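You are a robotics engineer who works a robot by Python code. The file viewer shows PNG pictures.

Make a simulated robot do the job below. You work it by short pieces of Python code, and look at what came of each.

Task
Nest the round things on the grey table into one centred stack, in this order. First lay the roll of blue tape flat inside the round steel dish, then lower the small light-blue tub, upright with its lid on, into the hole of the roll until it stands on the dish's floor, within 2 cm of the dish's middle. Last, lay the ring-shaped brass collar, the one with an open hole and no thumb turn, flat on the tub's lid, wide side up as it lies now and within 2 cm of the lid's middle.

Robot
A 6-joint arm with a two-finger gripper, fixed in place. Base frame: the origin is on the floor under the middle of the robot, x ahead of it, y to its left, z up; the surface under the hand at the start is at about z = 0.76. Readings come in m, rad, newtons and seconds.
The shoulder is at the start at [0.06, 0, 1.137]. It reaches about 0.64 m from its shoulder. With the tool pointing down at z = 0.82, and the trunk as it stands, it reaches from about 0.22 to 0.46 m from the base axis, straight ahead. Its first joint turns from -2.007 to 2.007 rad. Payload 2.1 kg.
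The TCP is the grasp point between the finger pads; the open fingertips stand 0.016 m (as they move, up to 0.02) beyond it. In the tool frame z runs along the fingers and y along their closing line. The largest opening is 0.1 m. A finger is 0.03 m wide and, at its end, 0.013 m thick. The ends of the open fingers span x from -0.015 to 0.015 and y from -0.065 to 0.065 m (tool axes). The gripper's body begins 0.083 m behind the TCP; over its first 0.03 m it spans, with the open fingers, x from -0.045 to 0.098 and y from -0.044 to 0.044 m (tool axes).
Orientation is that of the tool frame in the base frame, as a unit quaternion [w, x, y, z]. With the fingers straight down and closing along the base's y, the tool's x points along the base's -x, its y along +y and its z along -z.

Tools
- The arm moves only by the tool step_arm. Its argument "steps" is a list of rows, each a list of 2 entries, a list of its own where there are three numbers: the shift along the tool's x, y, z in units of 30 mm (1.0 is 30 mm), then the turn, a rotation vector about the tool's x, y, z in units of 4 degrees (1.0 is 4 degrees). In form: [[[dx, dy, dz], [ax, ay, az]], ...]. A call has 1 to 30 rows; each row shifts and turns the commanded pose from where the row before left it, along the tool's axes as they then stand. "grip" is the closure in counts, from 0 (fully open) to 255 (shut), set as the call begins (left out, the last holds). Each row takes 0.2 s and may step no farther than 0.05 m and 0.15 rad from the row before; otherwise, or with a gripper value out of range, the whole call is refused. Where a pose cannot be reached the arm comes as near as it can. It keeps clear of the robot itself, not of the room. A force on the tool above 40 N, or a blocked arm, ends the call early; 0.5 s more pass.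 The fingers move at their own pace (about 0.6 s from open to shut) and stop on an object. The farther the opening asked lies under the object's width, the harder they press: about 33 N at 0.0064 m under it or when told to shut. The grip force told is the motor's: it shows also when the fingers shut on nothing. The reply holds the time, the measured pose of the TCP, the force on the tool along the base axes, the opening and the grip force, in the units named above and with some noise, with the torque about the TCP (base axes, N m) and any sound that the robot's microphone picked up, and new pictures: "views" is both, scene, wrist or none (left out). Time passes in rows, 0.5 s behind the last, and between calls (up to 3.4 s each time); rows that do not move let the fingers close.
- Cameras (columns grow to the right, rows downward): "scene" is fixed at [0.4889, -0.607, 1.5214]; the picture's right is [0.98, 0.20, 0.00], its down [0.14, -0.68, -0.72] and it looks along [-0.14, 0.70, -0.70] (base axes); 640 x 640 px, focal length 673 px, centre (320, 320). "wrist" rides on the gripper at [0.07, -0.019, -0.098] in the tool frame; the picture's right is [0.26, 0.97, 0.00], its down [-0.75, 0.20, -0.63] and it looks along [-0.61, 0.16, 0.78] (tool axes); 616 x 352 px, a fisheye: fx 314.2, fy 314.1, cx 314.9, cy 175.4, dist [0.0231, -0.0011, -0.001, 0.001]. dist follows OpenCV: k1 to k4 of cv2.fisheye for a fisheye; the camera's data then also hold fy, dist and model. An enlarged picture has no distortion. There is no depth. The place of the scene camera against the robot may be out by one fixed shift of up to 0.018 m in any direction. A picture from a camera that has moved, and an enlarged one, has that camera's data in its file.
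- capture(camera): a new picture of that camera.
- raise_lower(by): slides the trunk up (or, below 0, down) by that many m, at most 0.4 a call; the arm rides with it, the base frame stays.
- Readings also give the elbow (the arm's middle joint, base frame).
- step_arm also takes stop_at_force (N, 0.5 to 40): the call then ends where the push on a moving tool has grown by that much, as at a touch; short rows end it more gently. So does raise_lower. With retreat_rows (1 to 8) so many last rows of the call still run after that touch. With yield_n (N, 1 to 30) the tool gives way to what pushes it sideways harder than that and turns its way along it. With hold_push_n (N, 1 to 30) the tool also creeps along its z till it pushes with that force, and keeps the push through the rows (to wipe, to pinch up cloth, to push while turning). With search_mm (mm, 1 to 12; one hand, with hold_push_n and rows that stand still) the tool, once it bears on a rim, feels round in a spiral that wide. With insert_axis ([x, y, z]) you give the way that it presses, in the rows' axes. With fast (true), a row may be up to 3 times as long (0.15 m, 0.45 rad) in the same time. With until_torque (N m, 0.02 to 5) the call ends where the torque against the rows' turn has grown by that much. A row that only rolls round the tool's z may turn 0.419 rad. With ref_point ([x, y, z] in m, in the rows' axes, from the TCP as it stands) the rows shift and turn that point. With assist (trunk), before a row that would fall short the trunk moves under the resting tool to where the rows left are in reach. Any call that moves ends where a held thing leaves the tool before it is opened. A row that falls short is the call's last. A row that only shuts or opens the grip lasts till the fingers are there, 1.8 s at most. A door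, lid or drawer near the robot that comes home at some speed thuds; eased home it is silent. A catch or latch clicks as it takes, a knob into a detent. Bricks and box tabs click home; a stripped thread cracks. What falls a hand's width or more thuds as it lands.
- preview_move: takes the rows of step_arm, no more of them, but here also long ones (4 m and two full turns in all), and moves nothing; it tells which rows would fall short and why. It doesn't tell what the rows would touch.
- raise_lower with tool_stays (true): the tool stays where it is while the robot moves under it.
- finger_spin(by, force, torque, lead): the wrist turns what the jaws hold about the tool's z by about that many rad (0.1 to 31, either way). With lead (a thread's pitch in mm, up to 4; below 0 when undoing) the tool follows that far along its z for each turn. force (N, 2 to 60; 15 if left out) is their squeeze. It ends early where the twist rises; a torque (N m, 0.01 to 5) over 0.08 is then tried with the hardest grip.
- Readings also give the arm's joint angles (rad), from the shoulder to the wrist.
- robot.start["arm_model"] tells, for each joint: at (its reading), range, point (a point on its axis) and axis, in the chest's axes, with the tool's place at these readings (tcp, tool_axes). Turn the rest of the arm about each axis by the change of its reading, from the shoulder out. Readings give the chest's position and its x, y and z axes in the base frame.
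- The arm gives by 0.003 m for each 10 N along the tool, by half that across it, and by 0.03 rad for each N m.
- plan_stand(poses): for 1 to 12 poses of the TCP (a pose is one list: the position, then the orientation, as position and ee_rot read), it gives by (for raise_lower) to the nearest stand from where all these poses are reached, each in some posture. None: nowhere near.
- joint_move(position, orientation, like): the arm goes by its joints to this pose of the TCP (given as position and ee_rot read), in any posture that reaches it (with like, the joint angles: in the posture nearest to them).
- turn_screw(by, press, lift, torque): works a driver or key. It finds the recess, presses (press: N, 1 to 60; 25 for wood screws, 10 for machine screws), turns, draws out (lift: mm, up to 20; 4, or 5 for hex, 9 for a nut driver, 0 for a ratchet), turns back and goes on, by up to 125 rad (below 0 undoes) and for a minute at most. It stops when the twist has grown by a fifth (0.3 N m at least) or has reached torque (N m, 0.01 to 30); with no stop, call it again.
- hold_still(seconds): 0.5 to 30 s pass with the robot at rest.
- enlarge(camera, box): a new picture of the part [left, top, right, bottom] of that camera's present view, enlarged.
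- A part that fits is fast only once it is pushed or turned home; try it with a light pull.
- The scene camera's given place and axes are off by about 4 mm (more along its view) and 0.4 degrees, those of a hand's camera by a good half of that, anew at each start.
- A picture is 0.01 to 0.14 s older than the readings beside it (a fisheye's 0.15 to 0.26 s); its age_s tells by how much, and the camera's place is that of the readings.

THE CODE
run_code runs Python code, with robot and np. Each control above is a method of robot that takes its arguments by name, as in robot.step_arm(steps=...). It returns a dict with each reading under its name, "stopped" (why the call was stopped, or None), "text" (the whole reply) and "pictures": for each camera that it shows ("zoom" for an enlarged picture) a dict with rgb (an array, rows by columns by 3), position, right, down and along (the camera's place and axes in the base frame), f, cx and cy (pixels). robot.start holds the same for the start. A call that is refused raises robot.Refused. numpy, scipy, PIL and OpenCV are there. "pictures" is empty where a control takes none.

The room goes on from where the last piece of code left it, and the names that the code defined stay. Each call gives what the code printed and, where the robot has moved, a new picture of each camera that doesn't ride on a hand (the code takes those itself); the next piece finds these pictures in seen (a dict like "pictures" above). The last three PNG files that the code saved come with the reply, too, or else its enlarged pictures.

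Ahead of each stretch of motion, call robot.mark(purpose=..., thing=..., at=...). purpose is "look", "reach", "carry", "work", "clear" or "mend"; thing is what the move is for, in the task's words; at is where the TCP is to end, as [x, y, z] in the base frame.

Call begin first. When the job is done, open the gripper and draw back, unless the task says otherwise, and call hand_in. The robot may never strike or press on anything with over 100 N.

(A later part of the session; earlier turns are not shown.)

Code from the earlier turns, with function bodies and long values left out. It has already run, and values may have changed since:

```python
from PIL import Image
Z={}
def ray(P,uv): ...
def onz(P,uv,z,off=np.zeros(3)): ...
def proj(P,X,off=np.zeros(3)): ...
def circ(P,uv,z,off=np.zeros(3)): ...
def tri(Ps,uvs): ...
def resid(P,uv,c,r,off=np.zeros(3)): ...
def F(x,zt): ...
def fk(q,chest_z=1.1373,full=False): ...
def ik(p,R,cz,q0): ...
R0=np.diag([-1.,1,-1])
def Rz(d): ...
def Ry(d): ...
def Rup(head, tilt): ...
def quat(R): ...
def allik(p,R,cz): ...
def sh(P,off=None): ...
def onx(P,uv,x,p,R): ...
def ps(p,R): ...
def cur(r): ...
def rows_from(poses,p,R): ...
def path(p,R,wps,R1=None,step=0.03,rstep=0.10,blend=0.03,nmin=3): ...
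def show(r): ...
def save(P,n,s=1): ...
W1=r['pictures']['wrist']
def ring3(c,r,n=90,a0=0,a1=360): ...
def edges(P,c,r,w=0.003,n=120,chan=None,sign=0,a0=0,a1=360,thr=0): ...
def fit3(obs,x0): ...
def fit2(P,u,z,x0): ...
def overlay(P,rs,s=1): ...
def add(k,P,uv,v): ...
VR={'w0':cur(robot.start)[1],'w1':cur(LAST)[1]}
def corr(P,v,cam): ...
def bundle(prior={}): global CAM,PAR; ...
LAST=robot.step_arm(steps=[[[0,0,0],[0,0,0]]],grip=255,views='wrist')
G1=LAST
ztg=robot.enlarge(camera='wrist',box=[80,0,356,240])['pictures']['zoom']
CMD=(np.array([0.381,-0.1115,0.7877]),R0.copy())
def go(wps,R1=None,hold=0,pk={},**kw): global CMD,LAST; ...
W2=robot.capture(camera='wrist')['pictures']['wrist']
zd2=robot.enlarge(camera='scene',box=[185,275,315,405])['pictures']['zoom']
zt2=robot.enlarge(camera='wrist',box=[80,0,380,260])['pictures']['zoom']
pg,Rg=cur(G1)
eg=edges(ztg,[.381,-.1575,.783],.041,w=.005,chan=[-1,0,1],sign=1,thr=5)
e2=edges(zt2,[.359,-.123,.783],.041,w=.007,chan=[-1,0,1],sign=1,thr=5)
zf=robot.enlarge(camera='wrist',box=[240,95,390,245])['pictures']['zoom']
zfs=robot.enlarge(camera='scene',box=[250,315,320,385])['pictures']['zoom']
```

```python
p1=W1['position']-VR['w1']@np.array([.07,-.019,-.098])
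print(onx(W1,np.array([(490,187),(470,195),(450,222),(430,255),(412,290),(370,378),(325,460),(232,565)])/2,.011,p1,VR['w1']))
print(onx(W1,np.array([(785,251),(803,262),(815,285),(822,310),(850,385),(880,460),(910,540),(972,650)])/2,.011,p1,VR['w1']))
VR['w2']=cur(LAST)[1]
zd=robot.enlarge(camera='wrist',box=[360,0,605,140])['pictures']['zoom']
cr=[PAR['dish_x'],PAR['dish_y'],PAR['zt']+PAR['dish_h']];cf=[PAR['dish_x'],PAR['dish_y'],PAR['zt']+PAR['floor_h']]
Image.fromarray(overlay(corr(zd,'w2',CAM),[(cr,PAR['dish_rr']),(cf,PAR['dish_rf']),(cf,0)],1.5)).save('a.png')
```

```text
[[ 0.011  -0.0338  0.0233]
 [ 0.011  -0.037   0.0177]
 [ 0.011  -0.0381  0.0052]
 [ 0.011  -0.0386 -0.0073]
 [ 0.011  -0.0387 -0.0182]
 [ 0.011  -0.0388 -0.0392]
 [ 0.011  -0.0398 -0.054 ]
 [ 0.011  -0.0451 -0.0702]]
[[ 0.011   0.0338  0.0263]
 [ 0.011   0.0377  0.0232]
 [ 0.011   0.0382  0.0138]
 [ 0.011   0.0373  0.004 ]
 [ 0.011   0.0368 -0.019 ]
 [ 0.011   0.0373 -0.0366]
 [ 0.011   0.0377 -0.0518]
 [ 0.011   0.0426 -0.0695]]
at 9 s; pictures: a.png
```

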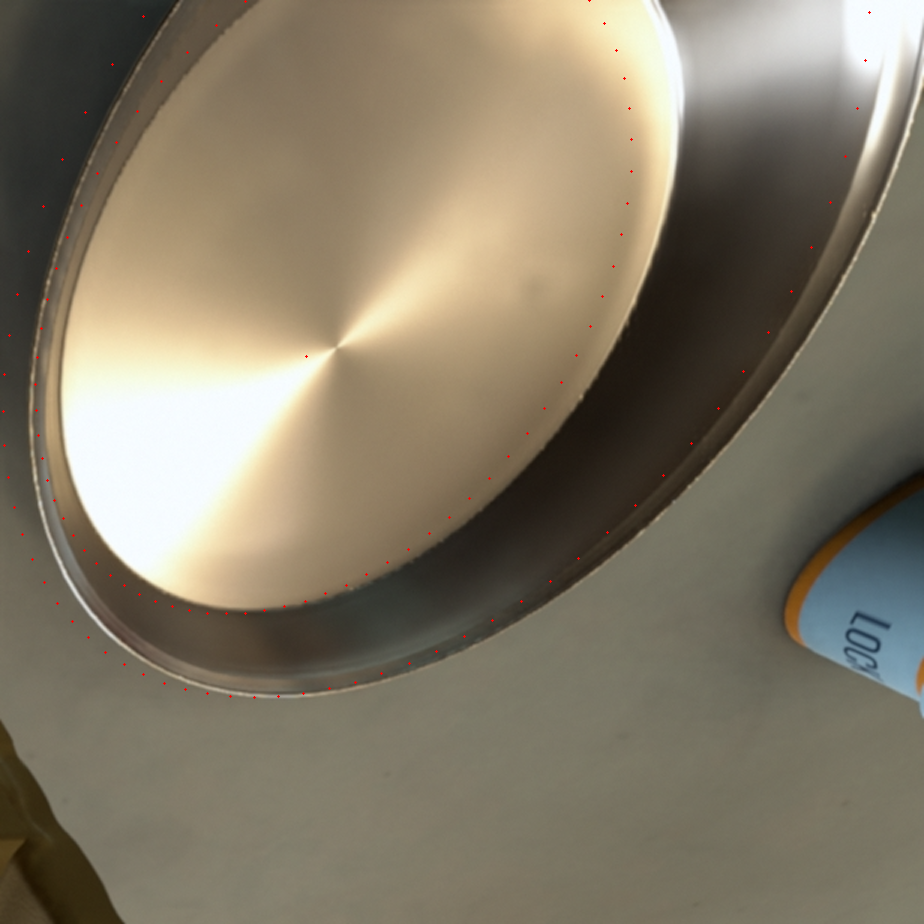

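```python
add('dish_rim',zd,np.array([(29,420),(275,698),(90,155),(700,482),(875,222),(100,635),(500,630)])/1.5,'w2')
add('dish_floor',zd,np.array([(62,400),(255,610),(682,100),(630,322),(480,507),(160,95)])/1.5,'w2')
bundle()
print(fit2(corr(zt2,'w2',CAM),e2,PAR['zt']+PAR['tape_h'],[.36,-.12,.04]))
print(fk(LAST['joint angles'],LAST['chest position'][2])[0],LAST['position'])
CMD=((fk(LAST['joint angles'],.9269)[0]+cur(LAST)[0])/2,R0.copy())
robot.mark(purpose='mend',thing='roll of blue tape',at=[0.355,-0.113,0.783])
r=go([[0.355,-0.113,0.84],[0.355,-0.113,0.783]],grip=192,pk=dict(step=.025))
zt3=robot.enlarge(camera='wrist',box=[170,0,470,280])['pictures']['zoom'];save(zt3,'a.png')
e3=edges(zt3,[.355,-.113,.783],.041,w=.006,chan=[-1,0,1],sign=1,thr=5)
print(fit2(zt3,e3,.783,[.355,-.113,.04]),fk(LAST['joint angles'],.9269)[0])
```

```text
{'ox': (-0.8977, 0.0), 'oy': (-8.6961, 0.0), 'oz': (12.3923, 0.0), 'zt': (0.7603, 0.0023), 'tape_x': (0.3816, 0.0021), 'tape_y': (-0.1554, 0.0021), 'dish_x': (0.249, 0.0021), 'dish_y': (0.053, 0.0022), 'tub_x': (0.2495, 0.0023), 'tub_y': (0.2537, 0.0027), 'collar_x': (0.6696, 0.0025), 'collar_y': (-0.0963, 0.0024), 'tape_h': (0.0242, 0.0005), 'dish_h': (0.0407, 0.0007), 'floor_h': (0.0114, 0.0008), 'tub_h': (0.0505, 0.0009), 'collar_h': (0.0229, 0.0004), 'tape_ro': (0.0558, 0.0002), 'tape_rc': (0.041, 0.0001), 'tape_ri': (0.0378, 0.0002), 'dish_rr': (0.0746, 0.0002), 'dish_rf': (0.0633, 0.0002), 'dish_rb': (0.0569, 0.0006), 'tub_ri': (0.0298, 0.0002), 'tub_rb': (0.0294, 0.0008), 'collar_r': (0.0325, 0.0001), 'collar_rb': (0.0264, 0.0004)}
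{'s': [-0.0011, 0.011, -0.0101, -0.0025, -0.0038, 0.0023], 'w': [-0.0, -0.0003, -0.0003, -0.0043, -0.0048, 0.0005], 'w0': [0.0001, 0.0003, 0.001, 0.0024, 0.0007, -0.0012], 'w1': [-0.0014, 0.0014, 0.0007, 0.001, 0.0026, 0.002], 'w2': [0.0013, -0.0018, -0.0017, -0.0024, -0.0045, -0.0009]} 1.1490793387924756
(array([ 0.3571, -0.1127,  0.0406]), 6e-05)
[ 0.32656597 -0.02686918  0.86225853] [0.3257, -0.0264, 0.8627]
{'stopped': None, 'time_s': 11.4, 'position': [0.3545, -0.1127, 0.7829], 'ee_rot': [-0.001, 0.001, 1.0, 0.0], 'ft_force': [0.4, -0.2, -0.6], 'moment': [0.0, 0.01, -0.02], 'grip_width': 0.0248, 'gripper_force': 0.0, 'joint angles': [0.365, 0.531, 0.0, 1.681, -0.002, 0.93, -0.365], 'chest position': [0.0002, -0.0001, 0.9269]}
["joints allow a turn about the tool's z of: [3.316, -2.618]"]
(array([ 0.3545, -0.118 ,  0.0389]), 5e-05) [ 0.35492397 -0.11311615  0.78352757]
at 11 s; pictures: scene, a.png
```

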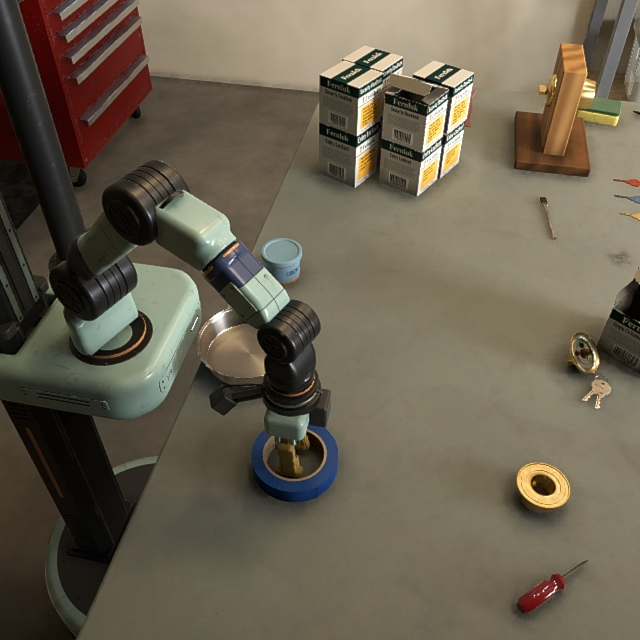

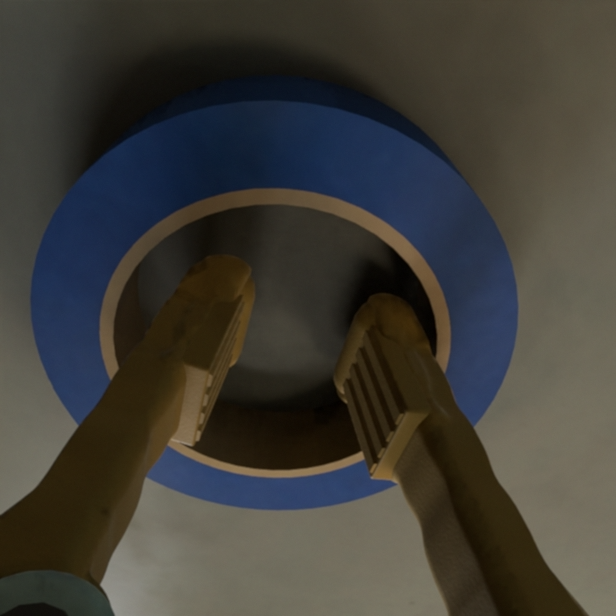

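```python
print(circ(zt3,[(275,188),(99,330),(451,335),(280,477)],.783))
LAST=robot.step_arm(steps=[[[0,0,0],[0,0,0]]],grip=128);show(LAST)
zt4=robot.enlarge(camera='wrist',box=[170,0,470,280])['pictures']['zoom'];save(zt4,'a.png')
save(robot.enlarge(camera='scene',box=[235,395,355,515])['pictures']['zoom'],'b.png')
```

```text
(array([ 0.3544, -0.118 ,  0.0389]), 0.00013)
{'stopped': None, 'time_s': 16.6, 'position': [0.3545, -0.1126, 0.7831], 'ee_rot': [-0.001, 0.001, 1.0, -0.001], 'ft_force': [-0.1, 0.0, 0.6], 'moment': [-0.02, -0.01, 0.04], 'grip_width': 0.0459, 'gripper_force': 0.1, 'joint angles': [0.365, 0.531, 0.0, 1.681, -0.002, 0.93, -0.363], 'chest position': [0.0002, -0.0, 0.9269]}
['mean force: [0.0, 0.17, -0.38]', "joints allow a turn about the tool's z of: [3.316, -2.618]"]
at 17 s; pictures: scene, a.png, b.png
```

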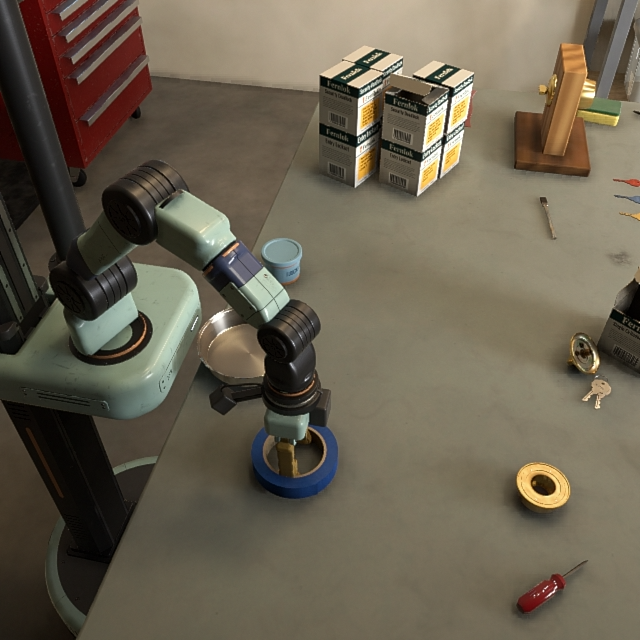

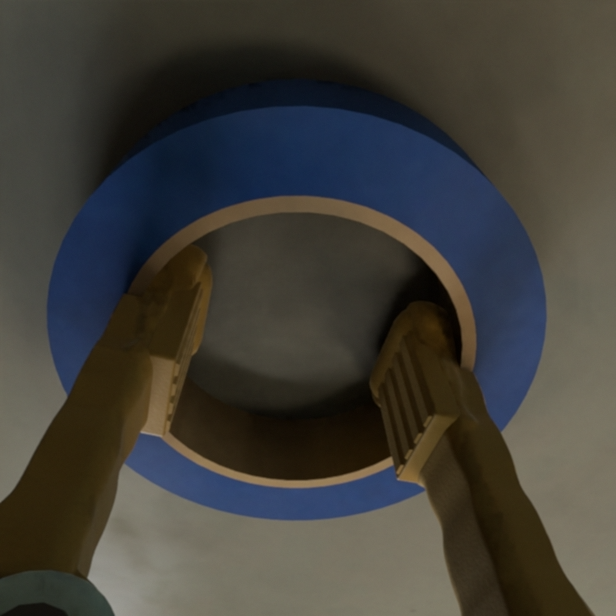

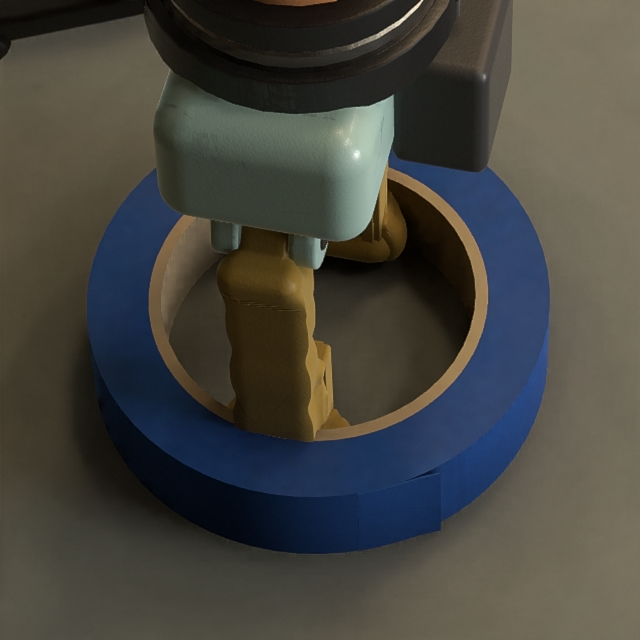

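```python
zt4=robot.enlarge(camera='wrist',box=[170,0,470,280])['pictures']['zoom'];save(zt4,'a.png')
print(zt4['position'],zt4['along'],zt4['age_s'])
e4=edges(zt4,[.355,-.113,.783],.040,w=.004,chan=[-1,0,1],sign=1,thr=5)
for z in (.779,.781,.783):print(z,fit2(zt4,e4,z,[.355,-.113,.04]))
```

```text
[ 0.2845 -0.132   0.8811] [ 0.6072  0.1622 -0.7778] 0.206
0.779 (array([ 0.3591, -0.1118,  0.0421]), 6e-05)
0.781 (array([ 0.3576, -0.1122,  0.0413]), 5e-05)
0.783 (array([ 0.3562, -0.1126,  0.0405]), 5e-05)
at 17 s; pictures: a.png
```

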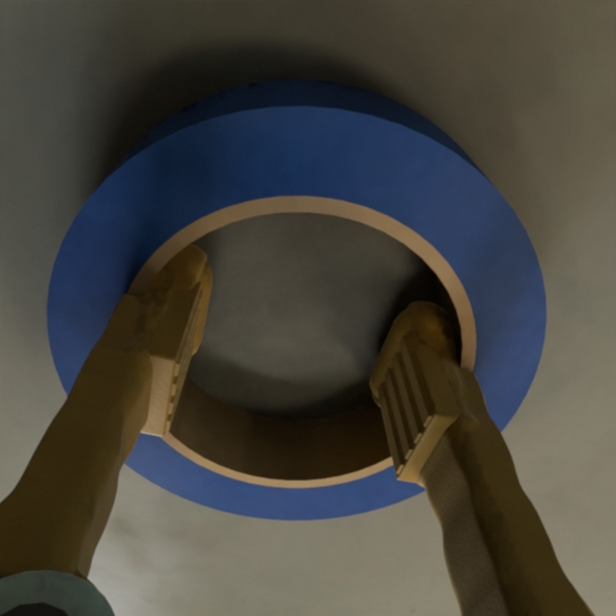

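```python
robot.mark(purpose='carry',thing='roll of blue tape',at=[0.248,0.052,0.794])
r=go([[0.355,-0.113,0.81],[0.345,-0.098,0.838]],hold=2,pk=dict(step=.012))
zt5=robot.enlarge(camera='wrist',box=[170,0,470,280])['pictures']['zoom'];save(zt5,'a.png')
p=cur(LAST)[0];e5=edges(zt5,p+[.002,0,-.001],.041,w=.004,chan=[-1,0,1],sign=1,thr=5)
print(fit2(zt5,e5,p[2]-.0015,[p[0],p[1],.04]))
```

```text
{'stopped': None, 'time_s': 18.5, 'position': [0.3455, -0.0994, 0.8387], 'ee_rot': [-0.001, 0.001, 1.0, -0.001], 'ft_force': [0.5, -0.1, -0.4], 'moment': [0.01, 0.02, 0.01], 'grip_width': 0.0459, 'gripper_force': 0.0, 'joint angles': [0.333, 0.375, 0.0, 1.648, -0.002, 1.119, -0.332], 'chest position': [0.0003, -0.0001, 0.9269]}
['mean force: [-0.54, 0.04, -0.81]', "joints allow a turn about the tool's z of: [3.316, -2.618]"]
(array([ 0.3484, -0.0991,  0.0408]), 5e-05)
at 19 s; pictures: scene, a.png
```

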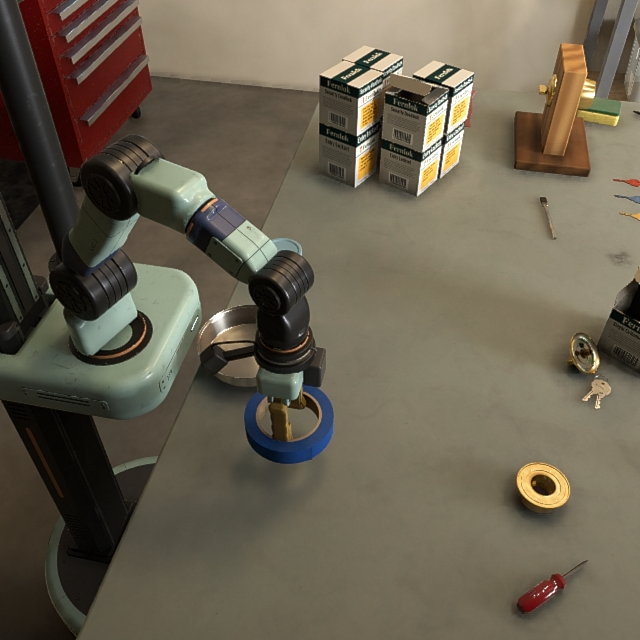

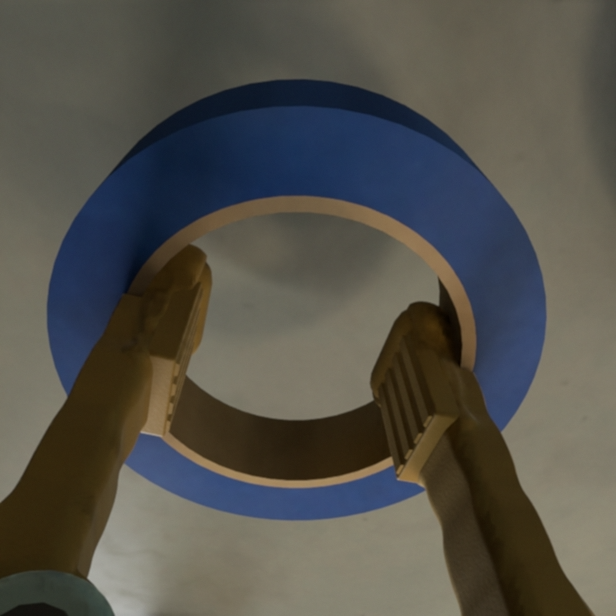

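```python
r=go([[0.30,-0.03,0.85],[0.2475,0.052,0.838]],hold=2,pk=dict(step=.022,blend=.08))
W3=robot.capture(camera='wrist')['pictures']['wrist'];save(W3,'w.png',2)
zd3=robot.enlarge(camera='wrist',box=[170,0,470,280])['pictures']['zoom']
cr=[PAR['dish_x'],PAR['dish_y'],.799];cf=[PAR['dish_x'],PAR['dish_y'],.7695]
Image.fromarray(overlay(zd3,[(cr,PAR['dish_rr']),(cf,PAR['dish_rf']),(cf,0)],1.5)).save('a.png')
zs3=robot.enlarge(camera='scene',box=[180,265,310,395])['pictures']['zoom'];save(zs3,'b.png')
```

```text
{'stopped': None, 'time_s': 21.2, 'position': [0.2478, 0.0528, 0.8367], 'ee_rot': [0.0, 0.0, 1.0, -0.002], 'ft_force': [-0.4, -0.3, -1.0], 'moment': [0.0, 0.0, 0.01], 'grip_width': 0.0459, 'gripper_force': 0.1, 'joint angles': [-0.276, -0.08, 0.0, 2.253, -0.003, 0.969, 0.278], 'chest position': [0.0002, -0.0, 0.9269]}
['mean force: [-0.31, 0.93, -1.07]', "joints allow a turn about the tool's z of: [2.618, -3.142]"]
at 21 s; pictures: scene, w.png, a.png, b.png
```

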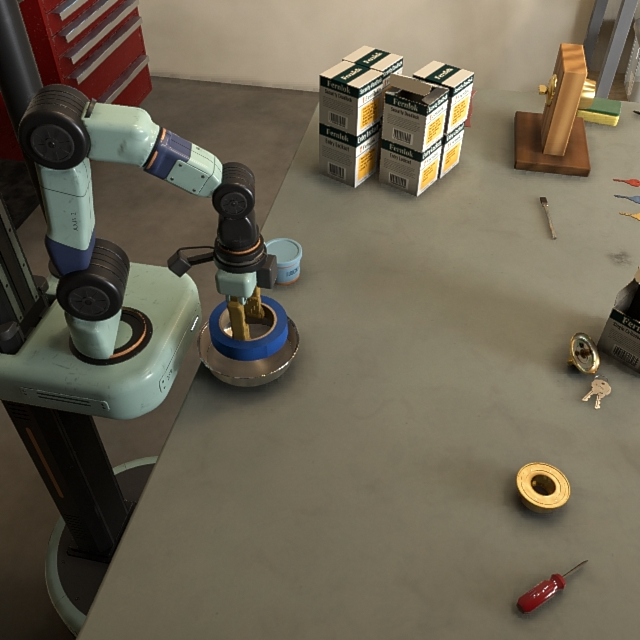

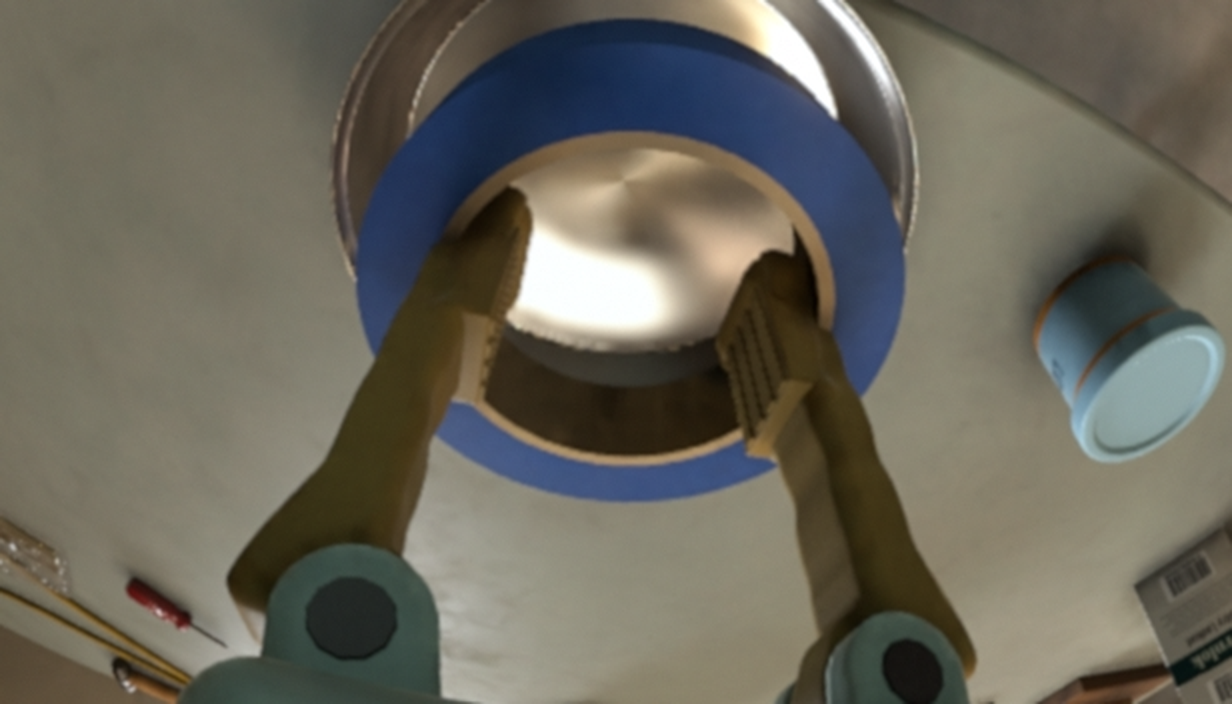

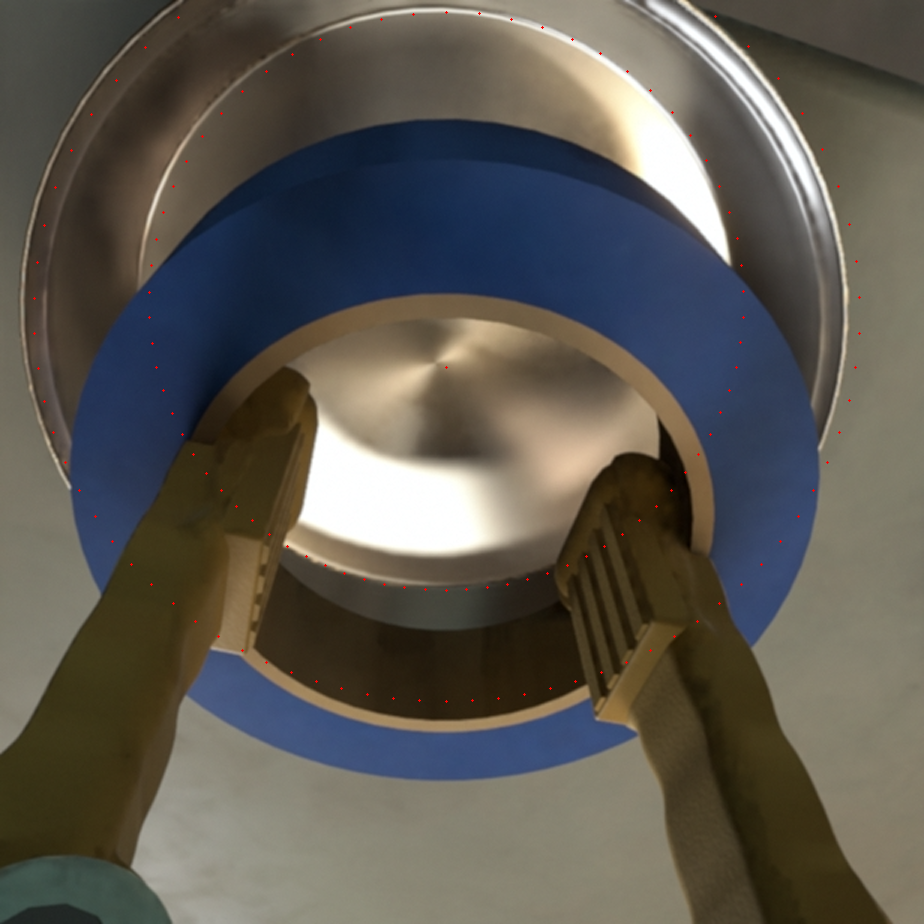

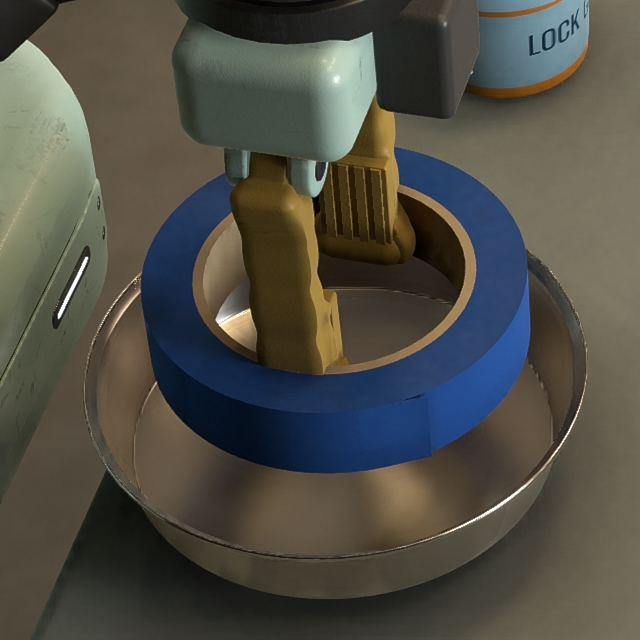

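```python
zu3=robot.enlarge(camera='wrist',box=[500,120,616,236])['pictures']['zoom'];save(zu3,'c.png');VR['w3']=cur(LAST)[1]
print(onz(zd3,[(438/1.5,363/1.5)],.7695))
r=go([[0.246,0.0505,0.82],[0.246,0.0505,0.789]],pk=dict(step=.006),stop_at_force=3)
zd4=robot.enlarge(camera='wrist',box=[140,0,500,300])['pictures']['zoom'];save(zd4,'a.png')
zs4=robot.enlarge(camera='scene',box=[180,265,310,395])['pictures']['zoom'];save(zs4,'b.png')
```

```text
[[0.2485253  0.05103105 0.7695    ]]
{'stopped': "stopped in row 10: the force on the tool changed by as much as was asked; the commanded pose now lies on the row's line, as far along as the tool got", 'time_s': 23.9, 'position': [0.2468, 0.0517, 0.7972], 'ee_rot': [-0.001, 0.0, 1.0, -0.001], 'ft_force': [0.3, 0.3, 0.8], 'moment': [0.01, 0.01, 0.02], 'grip_width': 0.0459, 'gripper_force': 0.1, 'joint angles': [-0.265, 0.021, 0.0, 2.372, -0.002, 0.75, 0.267], 'chest position': [0.0001, -0.0, 0.9268]}
["joints allow a turn about the tool's z of: [2.618, -3.142]", "stopped in row 10: the force on the tool changed by as much as was asked; the commanded pose now lies on the row's line, as far along as the tool got"]
at 24 s; pictures: scene, c.png, a.png, b.png
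```

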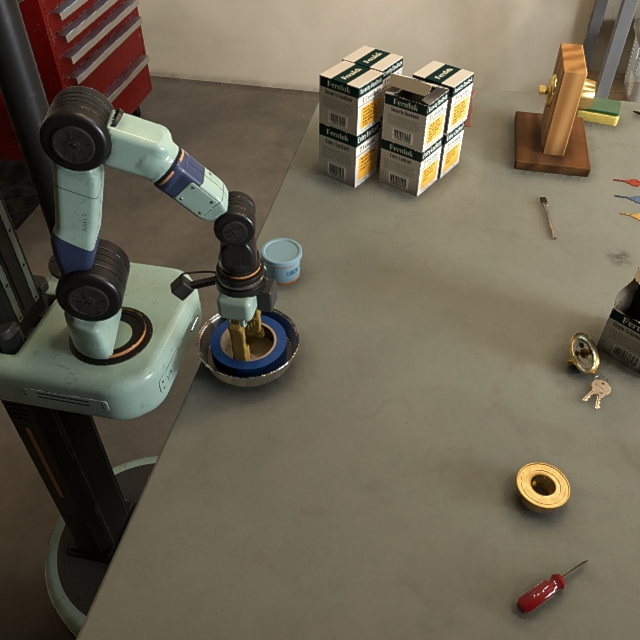

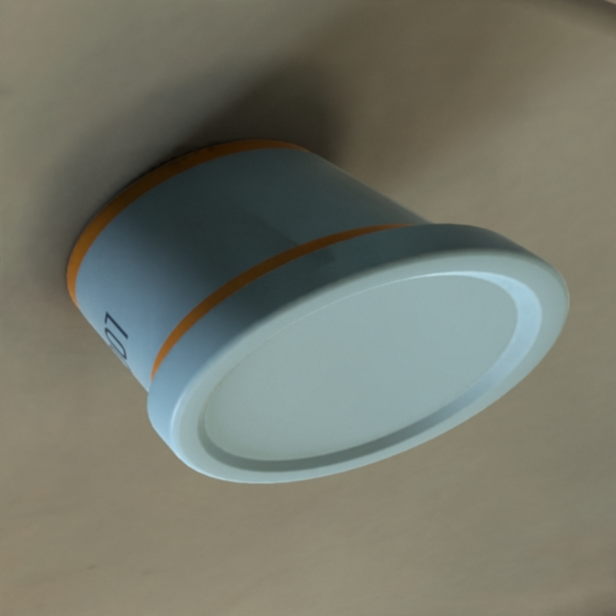

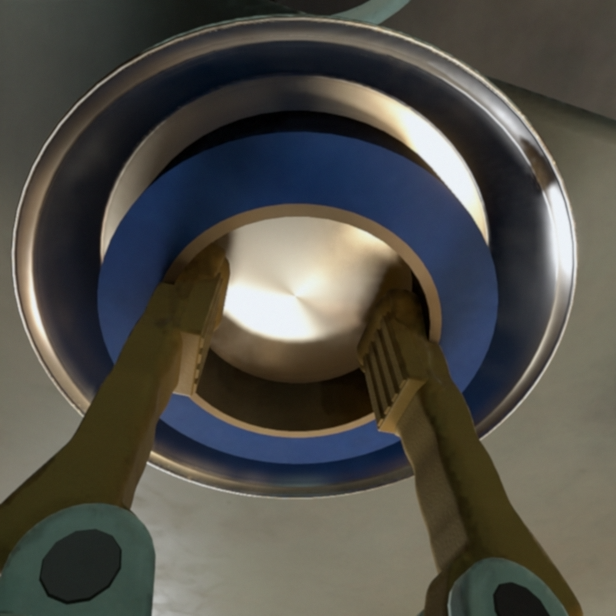

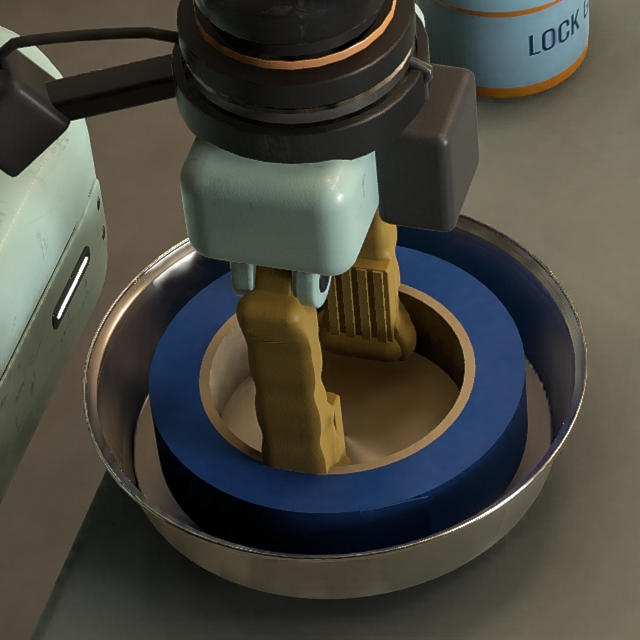

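```python
zd4=robot.enlarge(camera='wrist',box=[140,0,500,300])['pictures']['zoom']
for z in (.797,.799,.801,.803):print('rim',z,circ(zd4,[(12,255),(577,255),(295,15),(298,498)],z))
for z in (.768,.770,.772,.774):print('floor',z,circ(zd4,[(101,250),(295,75),(486,225),(160,124),(430,122)],z),onz(zd4,[(295,296)],z))
ee=edges(zd4,[.249,.052,.796],.041,w=.003,chan=[-1,0,1],sign=1,thr=5)
for z in (.794,.796,.798):print('core',z,fit2(zd4,ee,z,[.25,.05,.04]))
# tub: lid outer top edge, lid recess, foot
tp=dict(rec_top=[(Z['tub'],[(333,131),(171,233),(493,228)]),(zu3,[(460,271),(541,312),(262,471),(198,425),(420,433)])],
        foot=[(Z['tub'],[(340,548),(215,507),(470,507)]),(zu3,[(66,280),(250,139),(120,188)])])
for k,ob in tp.items():
  for z in ((.806,.809,.812) if k=='rec_top' else (.757,.759,.761)):
    print(k,z,circ(corr(ob[0][0],'s',CAM),ob[0][1],z),circ(ob[1][0],ob[1][1],z))
c=np.array([.250,.252,.759])
rs=[(c,.0298),(c+[0,0,.05],.0298),(c+[0,0,.0485],.0345),(c+[0,0,.042],.0345)]
Image.fromarray(np.hstack([overlay(zu3,rs),overlay(corr(Z['tub'],'s',CAM),rs)[:616]])).save('a.png')
```

```text
rim 0.797 (array([0.2506, 0.0516, 0.0767]), 2e-05)
rim 0.799 (array([0.2491, 0.0512, 0.0752]), 2e-05)
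rim 0.801 (array([0.2476, 0.0508, 0.0736]), 2e-05)
rim 0.803 (array([0.2461, 0.0504, 0.0721]), 2e-05)
floor 0.768 (array([0.2502, 0.0514, 0.0645]), 0.00021) [[0.24984793 0.0513405  0.768     ]]
floor 0.77 (array([0.249 , 0.0511, 0.0635]), 0.00021) [[0.24869586 0.05104345 0.77      ]]
floor 0.772 (array([0.2479, 0.0508, 0.0625]), 0.0002) [[0.24754379 0.05074641 0.772     ]]
floor 0.774 (array([0.2467, 0.0505, 0.0615]), 0.0002) [[0.24639171 0.05044937 0.774     ]]
core 0.794 (array([0.251 , 0.0526, 0.0423]), 5e-05)
core 0.796 (array([0.2496, 0.0522, 0.0415]), 5e-05)
core 0.798 (array([0.2481, 0.0518, 0.0407]), 5e-05)
rec_top 0.806 (array([0.2474, 0.2606, 0.0295]), 0.0) (array([0.2509, 0.2562, 0.0299]), 0.00013)
rec_top 0.809 (array([0.2484, 0.2569, 0.0294]), 0.0) (array([0.2492, 0.251 , 0.0293]), 0.00013)
rec_top 0.812 (array([0.2494, 0.2533, 0.0292]), 0.0) (array([0.2475, 0.2458, 0.0286]), 0.00012)
foot 0.757 (array([0.2487, 0.2585, 0.0302]), 0.0) (array([0.2487, 0.2493, 0.0278]), 0.0)
foot 0.759 (array([0.2494, 0.2563, 0.0302]), 0.0) (array([0.248 , 0.2469, 0.0275]), 0.0)
foot 0.761 (array([0.25  , 0.254 , 0.0301]), 0.0) (array([0.2472, 0.2444, 0.0272]), 0.0)
at 24 s; pictures: a.png
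```

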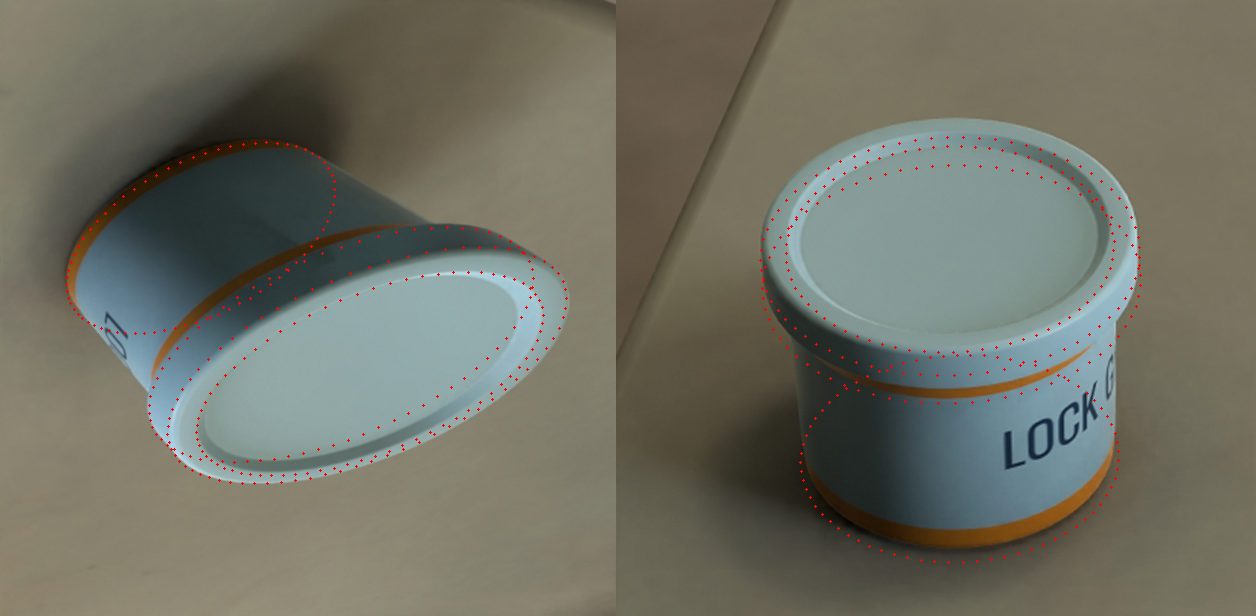

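```python
CMD=((fk(LAST['joint angles'],.9269)[0]+cur(LAST)[0])/2,R0.copy());print(CMD[0])
robot.mark(purpose='clear',thing='roll of blue tape',at=[0.247,0.07,0.845])
LAST=robot.step_arm(steps=[[[0,0,0.04],[0,0,0]],[[0,0,0],[0,0,0]]],grip=180);show(LAST)
CMD=(CMD[0]-[0,0,.0012],CMD[1])
assert LAST['grip_width']<.04
go([[0.2465,0.051,0.83],[0.247,0.07,0.845]],pk=dict(step=.025,blend=.012))
robot.mark(purpose='reach',thing='small light-blue tub',at=[0.249,0.252,0.806])
go([[0.248,0.2,0.858],[0.2485,0.252,0.842]],grip=15,hold=1,pk=dict(step=.035,blend=.05))
zu5=robot.enlarge(camera='wrist',box=[170,0,470,280])['pictures']['zoom']
Image.fromarray(overlay(zu5,rs,1.5)).save('a.png')
zs5=robot.enlarge(camera='scene',box=[170,225,340,395])['pictures']['zoom'];save(zs5,'b.png')
```

```text
[0.2467606  0.05099254 0.79728912]
{'stopped': None, 'time_s': 24.5, 'position': [0.2472, 0.0502, 0.7968], 'ee_rot': [-0.001, 0.0, 1.0, -0.001], 'ft_force': [-0.9, 0.3, 0.8], 'moment': [-0.01, 0.03, 0.03], 'grip_width': 0.0295, 'gripper_force': 0.1, 'joint angles': [-0.267, 0.024, 0.0, 2.374, -0.002, 0.745, 0.267], 'chest position': [0.0002, 0.0001, 0.9268]}
["joints allow a turn about the tool's z of: [2.618, -3.142]"]
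{'stopped': None, 'time_s': 25.6, 'position': [0.2466, 0.0675, 0.8442], 'ee_rot': [0.0, 0.0, 1.0, -0.002], 'ft_force': [-0.2, -0.8, 0.8], 'moment': [0.0, 0.0, -0.02], 'grip_width': 0.0295, 'gripper_force': 0.0, 'joint angles': [-0.358, -0.079, 0.0, 2.215, -0.003, 1.005, 0.358], 'chest position': [0.0001, -0.0, 0.9269]}
["joints allow a turn about the tool's z of: [2.618, -3.316]"]
{'stopped': None, 'time_s': 27.6, 'position': [0.247, 0.249, 0.8415], 'ee_rot': [-0.001, 0.0, 1.0, -0.002], 'ft_force': [0.1, 0.3, 0.1], 'moment': [0.01, -0.03, -0.01], 'grip_width': 0.0945, 'gripper_force': 0.1, 'joint angles': [-0.93, 0.417, 0.0, 1.56, 0.0, 1.169, 0.93], 'chest position': [0.0001, -0.0001, 0.9269]}
["joints allow a turn about the tool's z of: [2.094, -3.84]"]
at 28 s; pictures: scene, a.png, b.png
```

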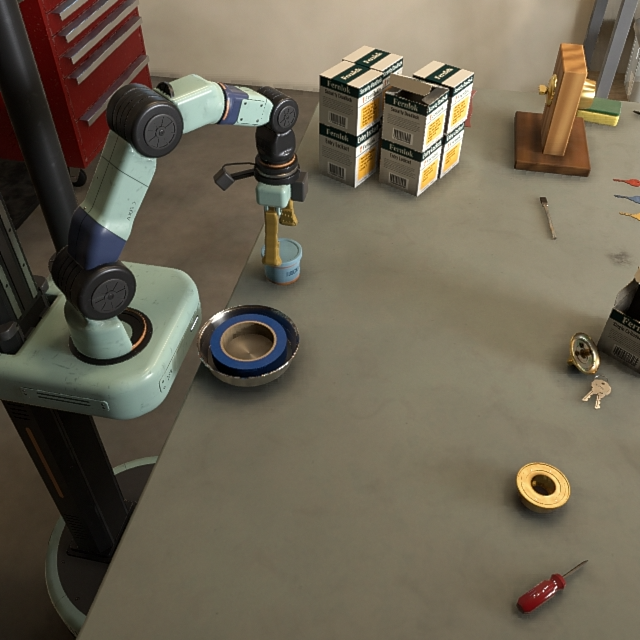

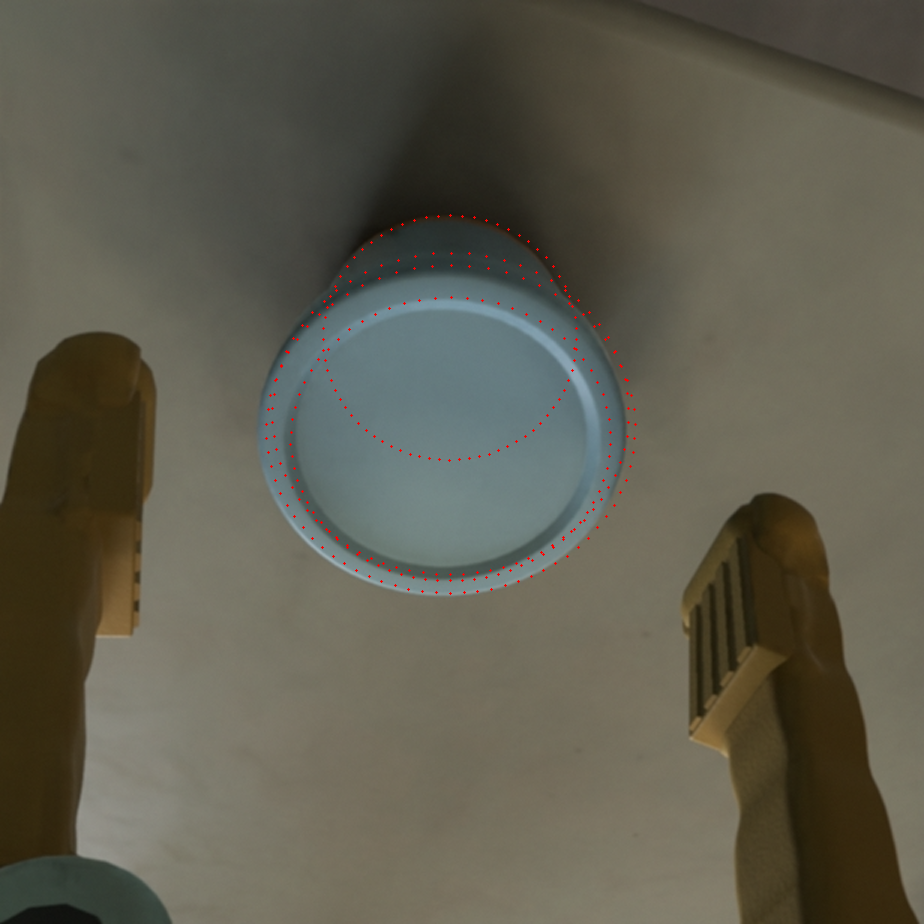

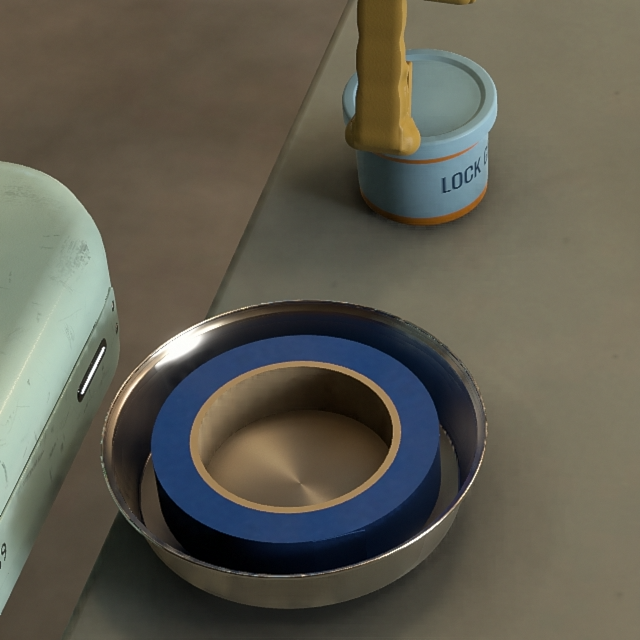

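```python
print(fk(LAST['joint angles'],.9269)[0])
CMD=(np.array([.2475,.2497,.8415]),R0.copy())
go([[0.2497,0.2512,0.8055]],pk=dict(step=.015))
LAST=robot.step_arm(steps=[[[0,0,0],[0,0,0]]],grip=88);show(LAST);G2=LAST
zu6=robot.enlarge(camera='wrist',box=[170,0,470,280])['pictures']['zoom']
Image.fromarray(overlay(zu6,rs,1.5)).save('a.png')
save(robot.enlarge(camera='scene',box=[235,205,325,295])['pictures']['zoom'],'b.png')
```

```text
[0.24646686 0.24995723 0.84240473]
{'stopped': None, 'time_s': 28.9, 'position': [0.2497, 0.2519, 0.8054], 'ee_rot': [-0.001, 0.0, 1.0, -0.001], 'ft_force': [-0.5, 0.0, 0.6], 'moment': [0.01, 0.02, -0.01], 'grip_width': 0.0945, 'gripper_force': 0.0, 'joint angles': [-0.925, 0.485, 0.0, 1.637, 0.0, 1.023, 0.927], 'chest position': [0.0001, 0.0001, 0.9269]}
["joints allow a turn about the tool's z of: [2.094, -3.84]"]
{'stopped': None, 'time_s': 30.2, 'position': [0.2497, 0.2523, 0.8051], 'ee_rot': [-0.001, 0.0, 1.0, -0.002], 'ft_force': [-0.4, -0.3, 1.6], 'moment': [0.01, 0.0, 0.03], 'grip_width': 0.0719, 'gripper_force': 25.8, 'joint angles': [-0.929, 0.489, 0.0, 1.634, 0.0, 1.025, 0.929], 'chest position': [0.0001, -0.0, 0.9269]}
['mean force: [-0.06, 0.08, 0.4]', "joints allow a turn about the tool's z of: [2.094, -3.84]"]
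at 30 s; pictures: scene, a.png, b.png
```

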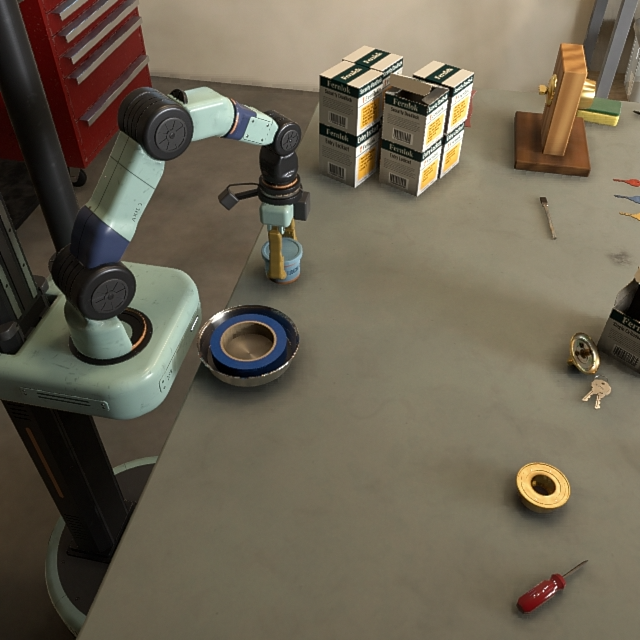

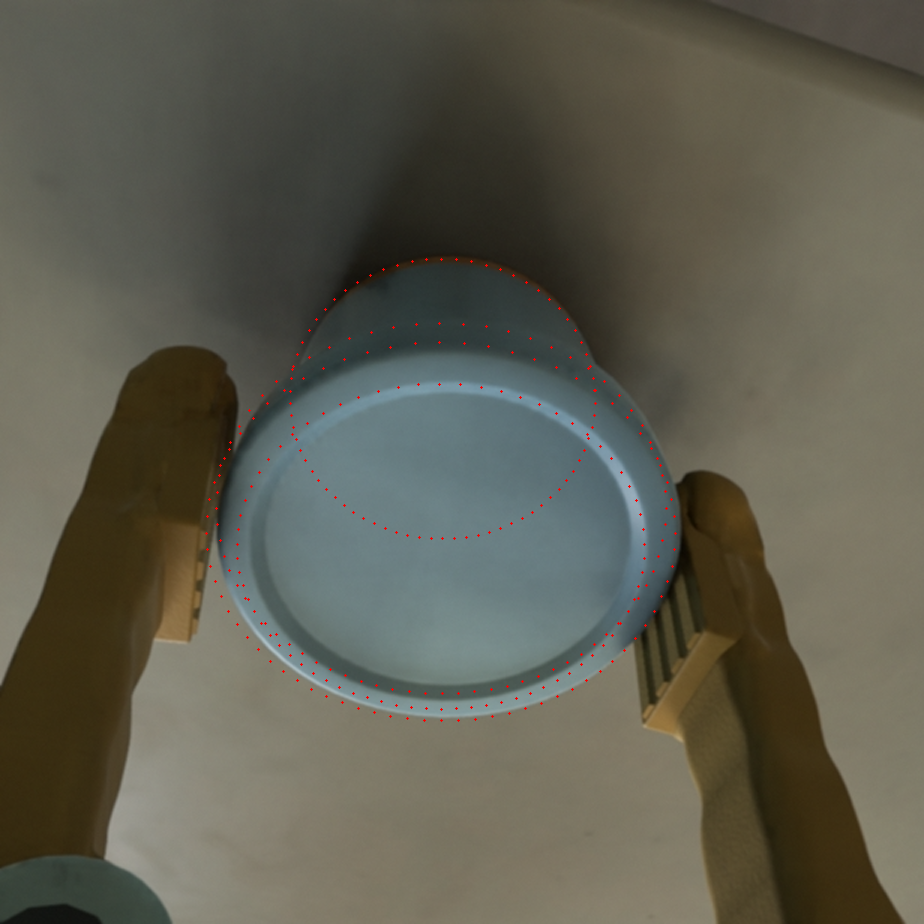

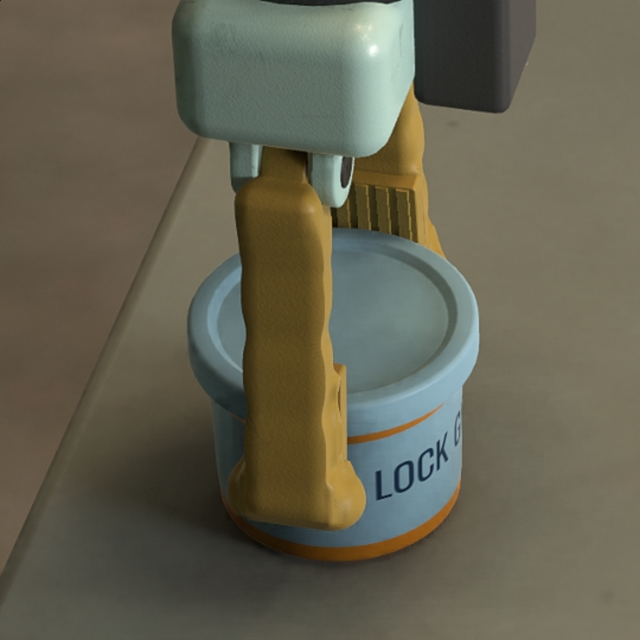

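```python
CMD=(np.array([.2497,.252,.8054]),R0.copy())
robot.mark(purpose='carry',thing='small light-blue tub',at=[0.2485,0.051,0.818])
go([[0.2497,0.252,0.84],[0.2495,0.232,0.862]],hold=2,pk=dict(step=.013))
zu7=robot.enlarge(camera='wrist',box=[170,0,470,280])['pictures']['zoom']
Image.fromarray(np.hstack([zu6['rgb'],zu7['rgb']])).save('a.png')
```

```text
{'stopped': None, 'time_s': 32.1, 'position': [0.2509, 0.2344, 0.8628], 'ee_rot': [-0.001, 0.0, 1.0, -0.002], 'ft_force': [-0.9, 0.0, -1.1], 'moment': [0.03, 0.03, -0.02], 'grip_width': 0.0719, 'gripper_force': 25.4, 'joint angles': [-0.887, 0.344, 0.0, 1.571, 0.0, 1.23, 0.888], 'chest position': [0.0002, 0.0002, 0.9269]}
['mean force: [0.2, -0.11, -1.03]', "joints allow a turn about the tool's z of: [2.094, -3.84]"]
at 32 s; pictures: scene, a.png
```

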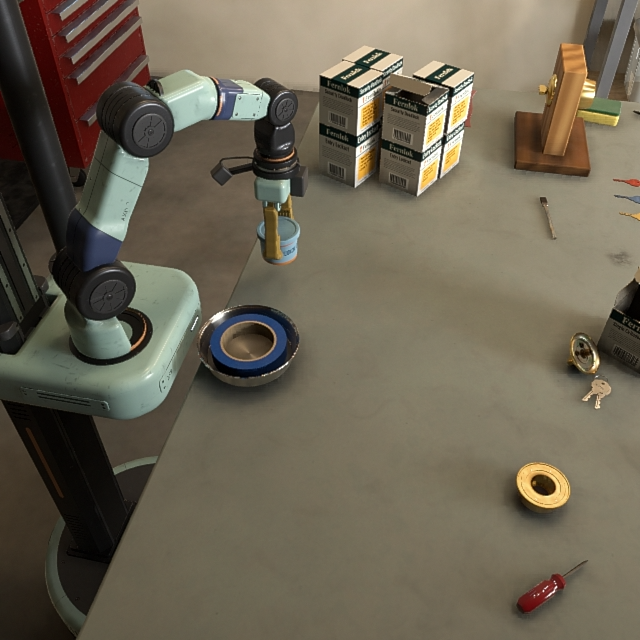

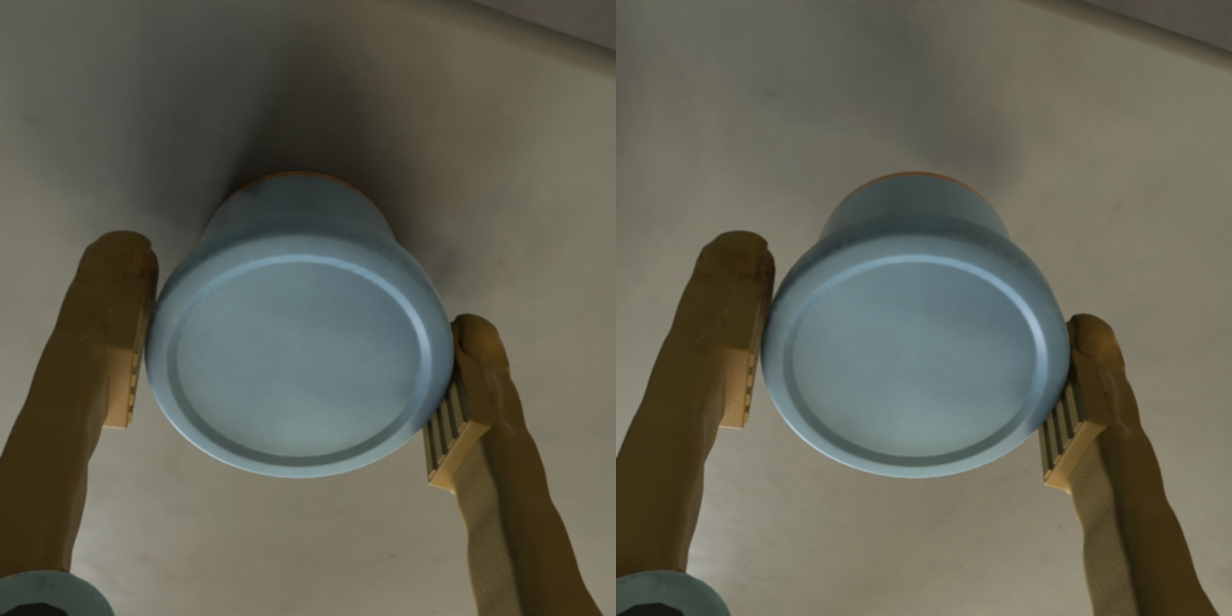

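```python
def resync():
    global CMD
    CMD=((fk(LAST['joint angles'],LAST['chest position'][2])[0]+cur(LAST)[0])/2,CMD[1]);print('cmd',CMD[0].round(4))
resync()
go([[0.249,0.12,0.868],[0.2485,0.051,0.856]],hold=2,pk=dict(step=.024,blend=.06))
zu8=robot.enlarge(camera='wrist',box=[170,0,470,280])['pictures']['zoom']
p=cur(LAST)[0]
rs2=[([.249,.051,.7995],.0746),([.249,.0515,.795],.041),([.249,.0515,.795],.0558),(p+[0,.0003,-.0462],.0298)]
Image.fromarray(overlay(zu8,rs2,1.5)).save('a.png')
save(robot.enlarge(camera='scene',box=[180,265,310,395])['pictures']['zoom'],'b.png')
ee=edges(zu8,[.249,.052,.795],.041,w=.004,chan=[-1,0,1],sign=1,thr=4,a0=80,a1=310)
for z in (.794,.796,.798):print('core',z,fit2(zu8,ee,z,[.25,.05,.04]))
```

```text
cmd [0.2505 0.2338 0.8627]
{'stopped': None, 'time_s': 34.6, 'position': [0.2482, 0.0523, 0.8546], 'ee_rot': [-0.001, 0.0, 1.0, -0.002], 'ft_force': [-0.6, 0.3, -0.8], 'moment': [-0.01, 0.0, 0.05], 'grip_width': 0.0719, 'gripper_force': 25.1, 'joint angles': [-0.267, -0.112, 0.0, 2.197, -0.003, 1.059, 0.269], 'chest position': [0.0002, 0.0001, 0.9269]}
['mean force: [-0.3, -0.36, -1.24]', "joints allow a turn about the tool's z of: [2.618, -3.142]"]
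core 0.794 (array([0.2494, 0.0508, 0.0415]), 4e-05)
core 0.796 (array([0.2485, 0.0505, 0.041 ]), 4e-05)
core 0.798 (array([0.2476, 0.0503, 0.0405]), 4e-05)
at 35 s; pictures: scene, a.png, b.png
```

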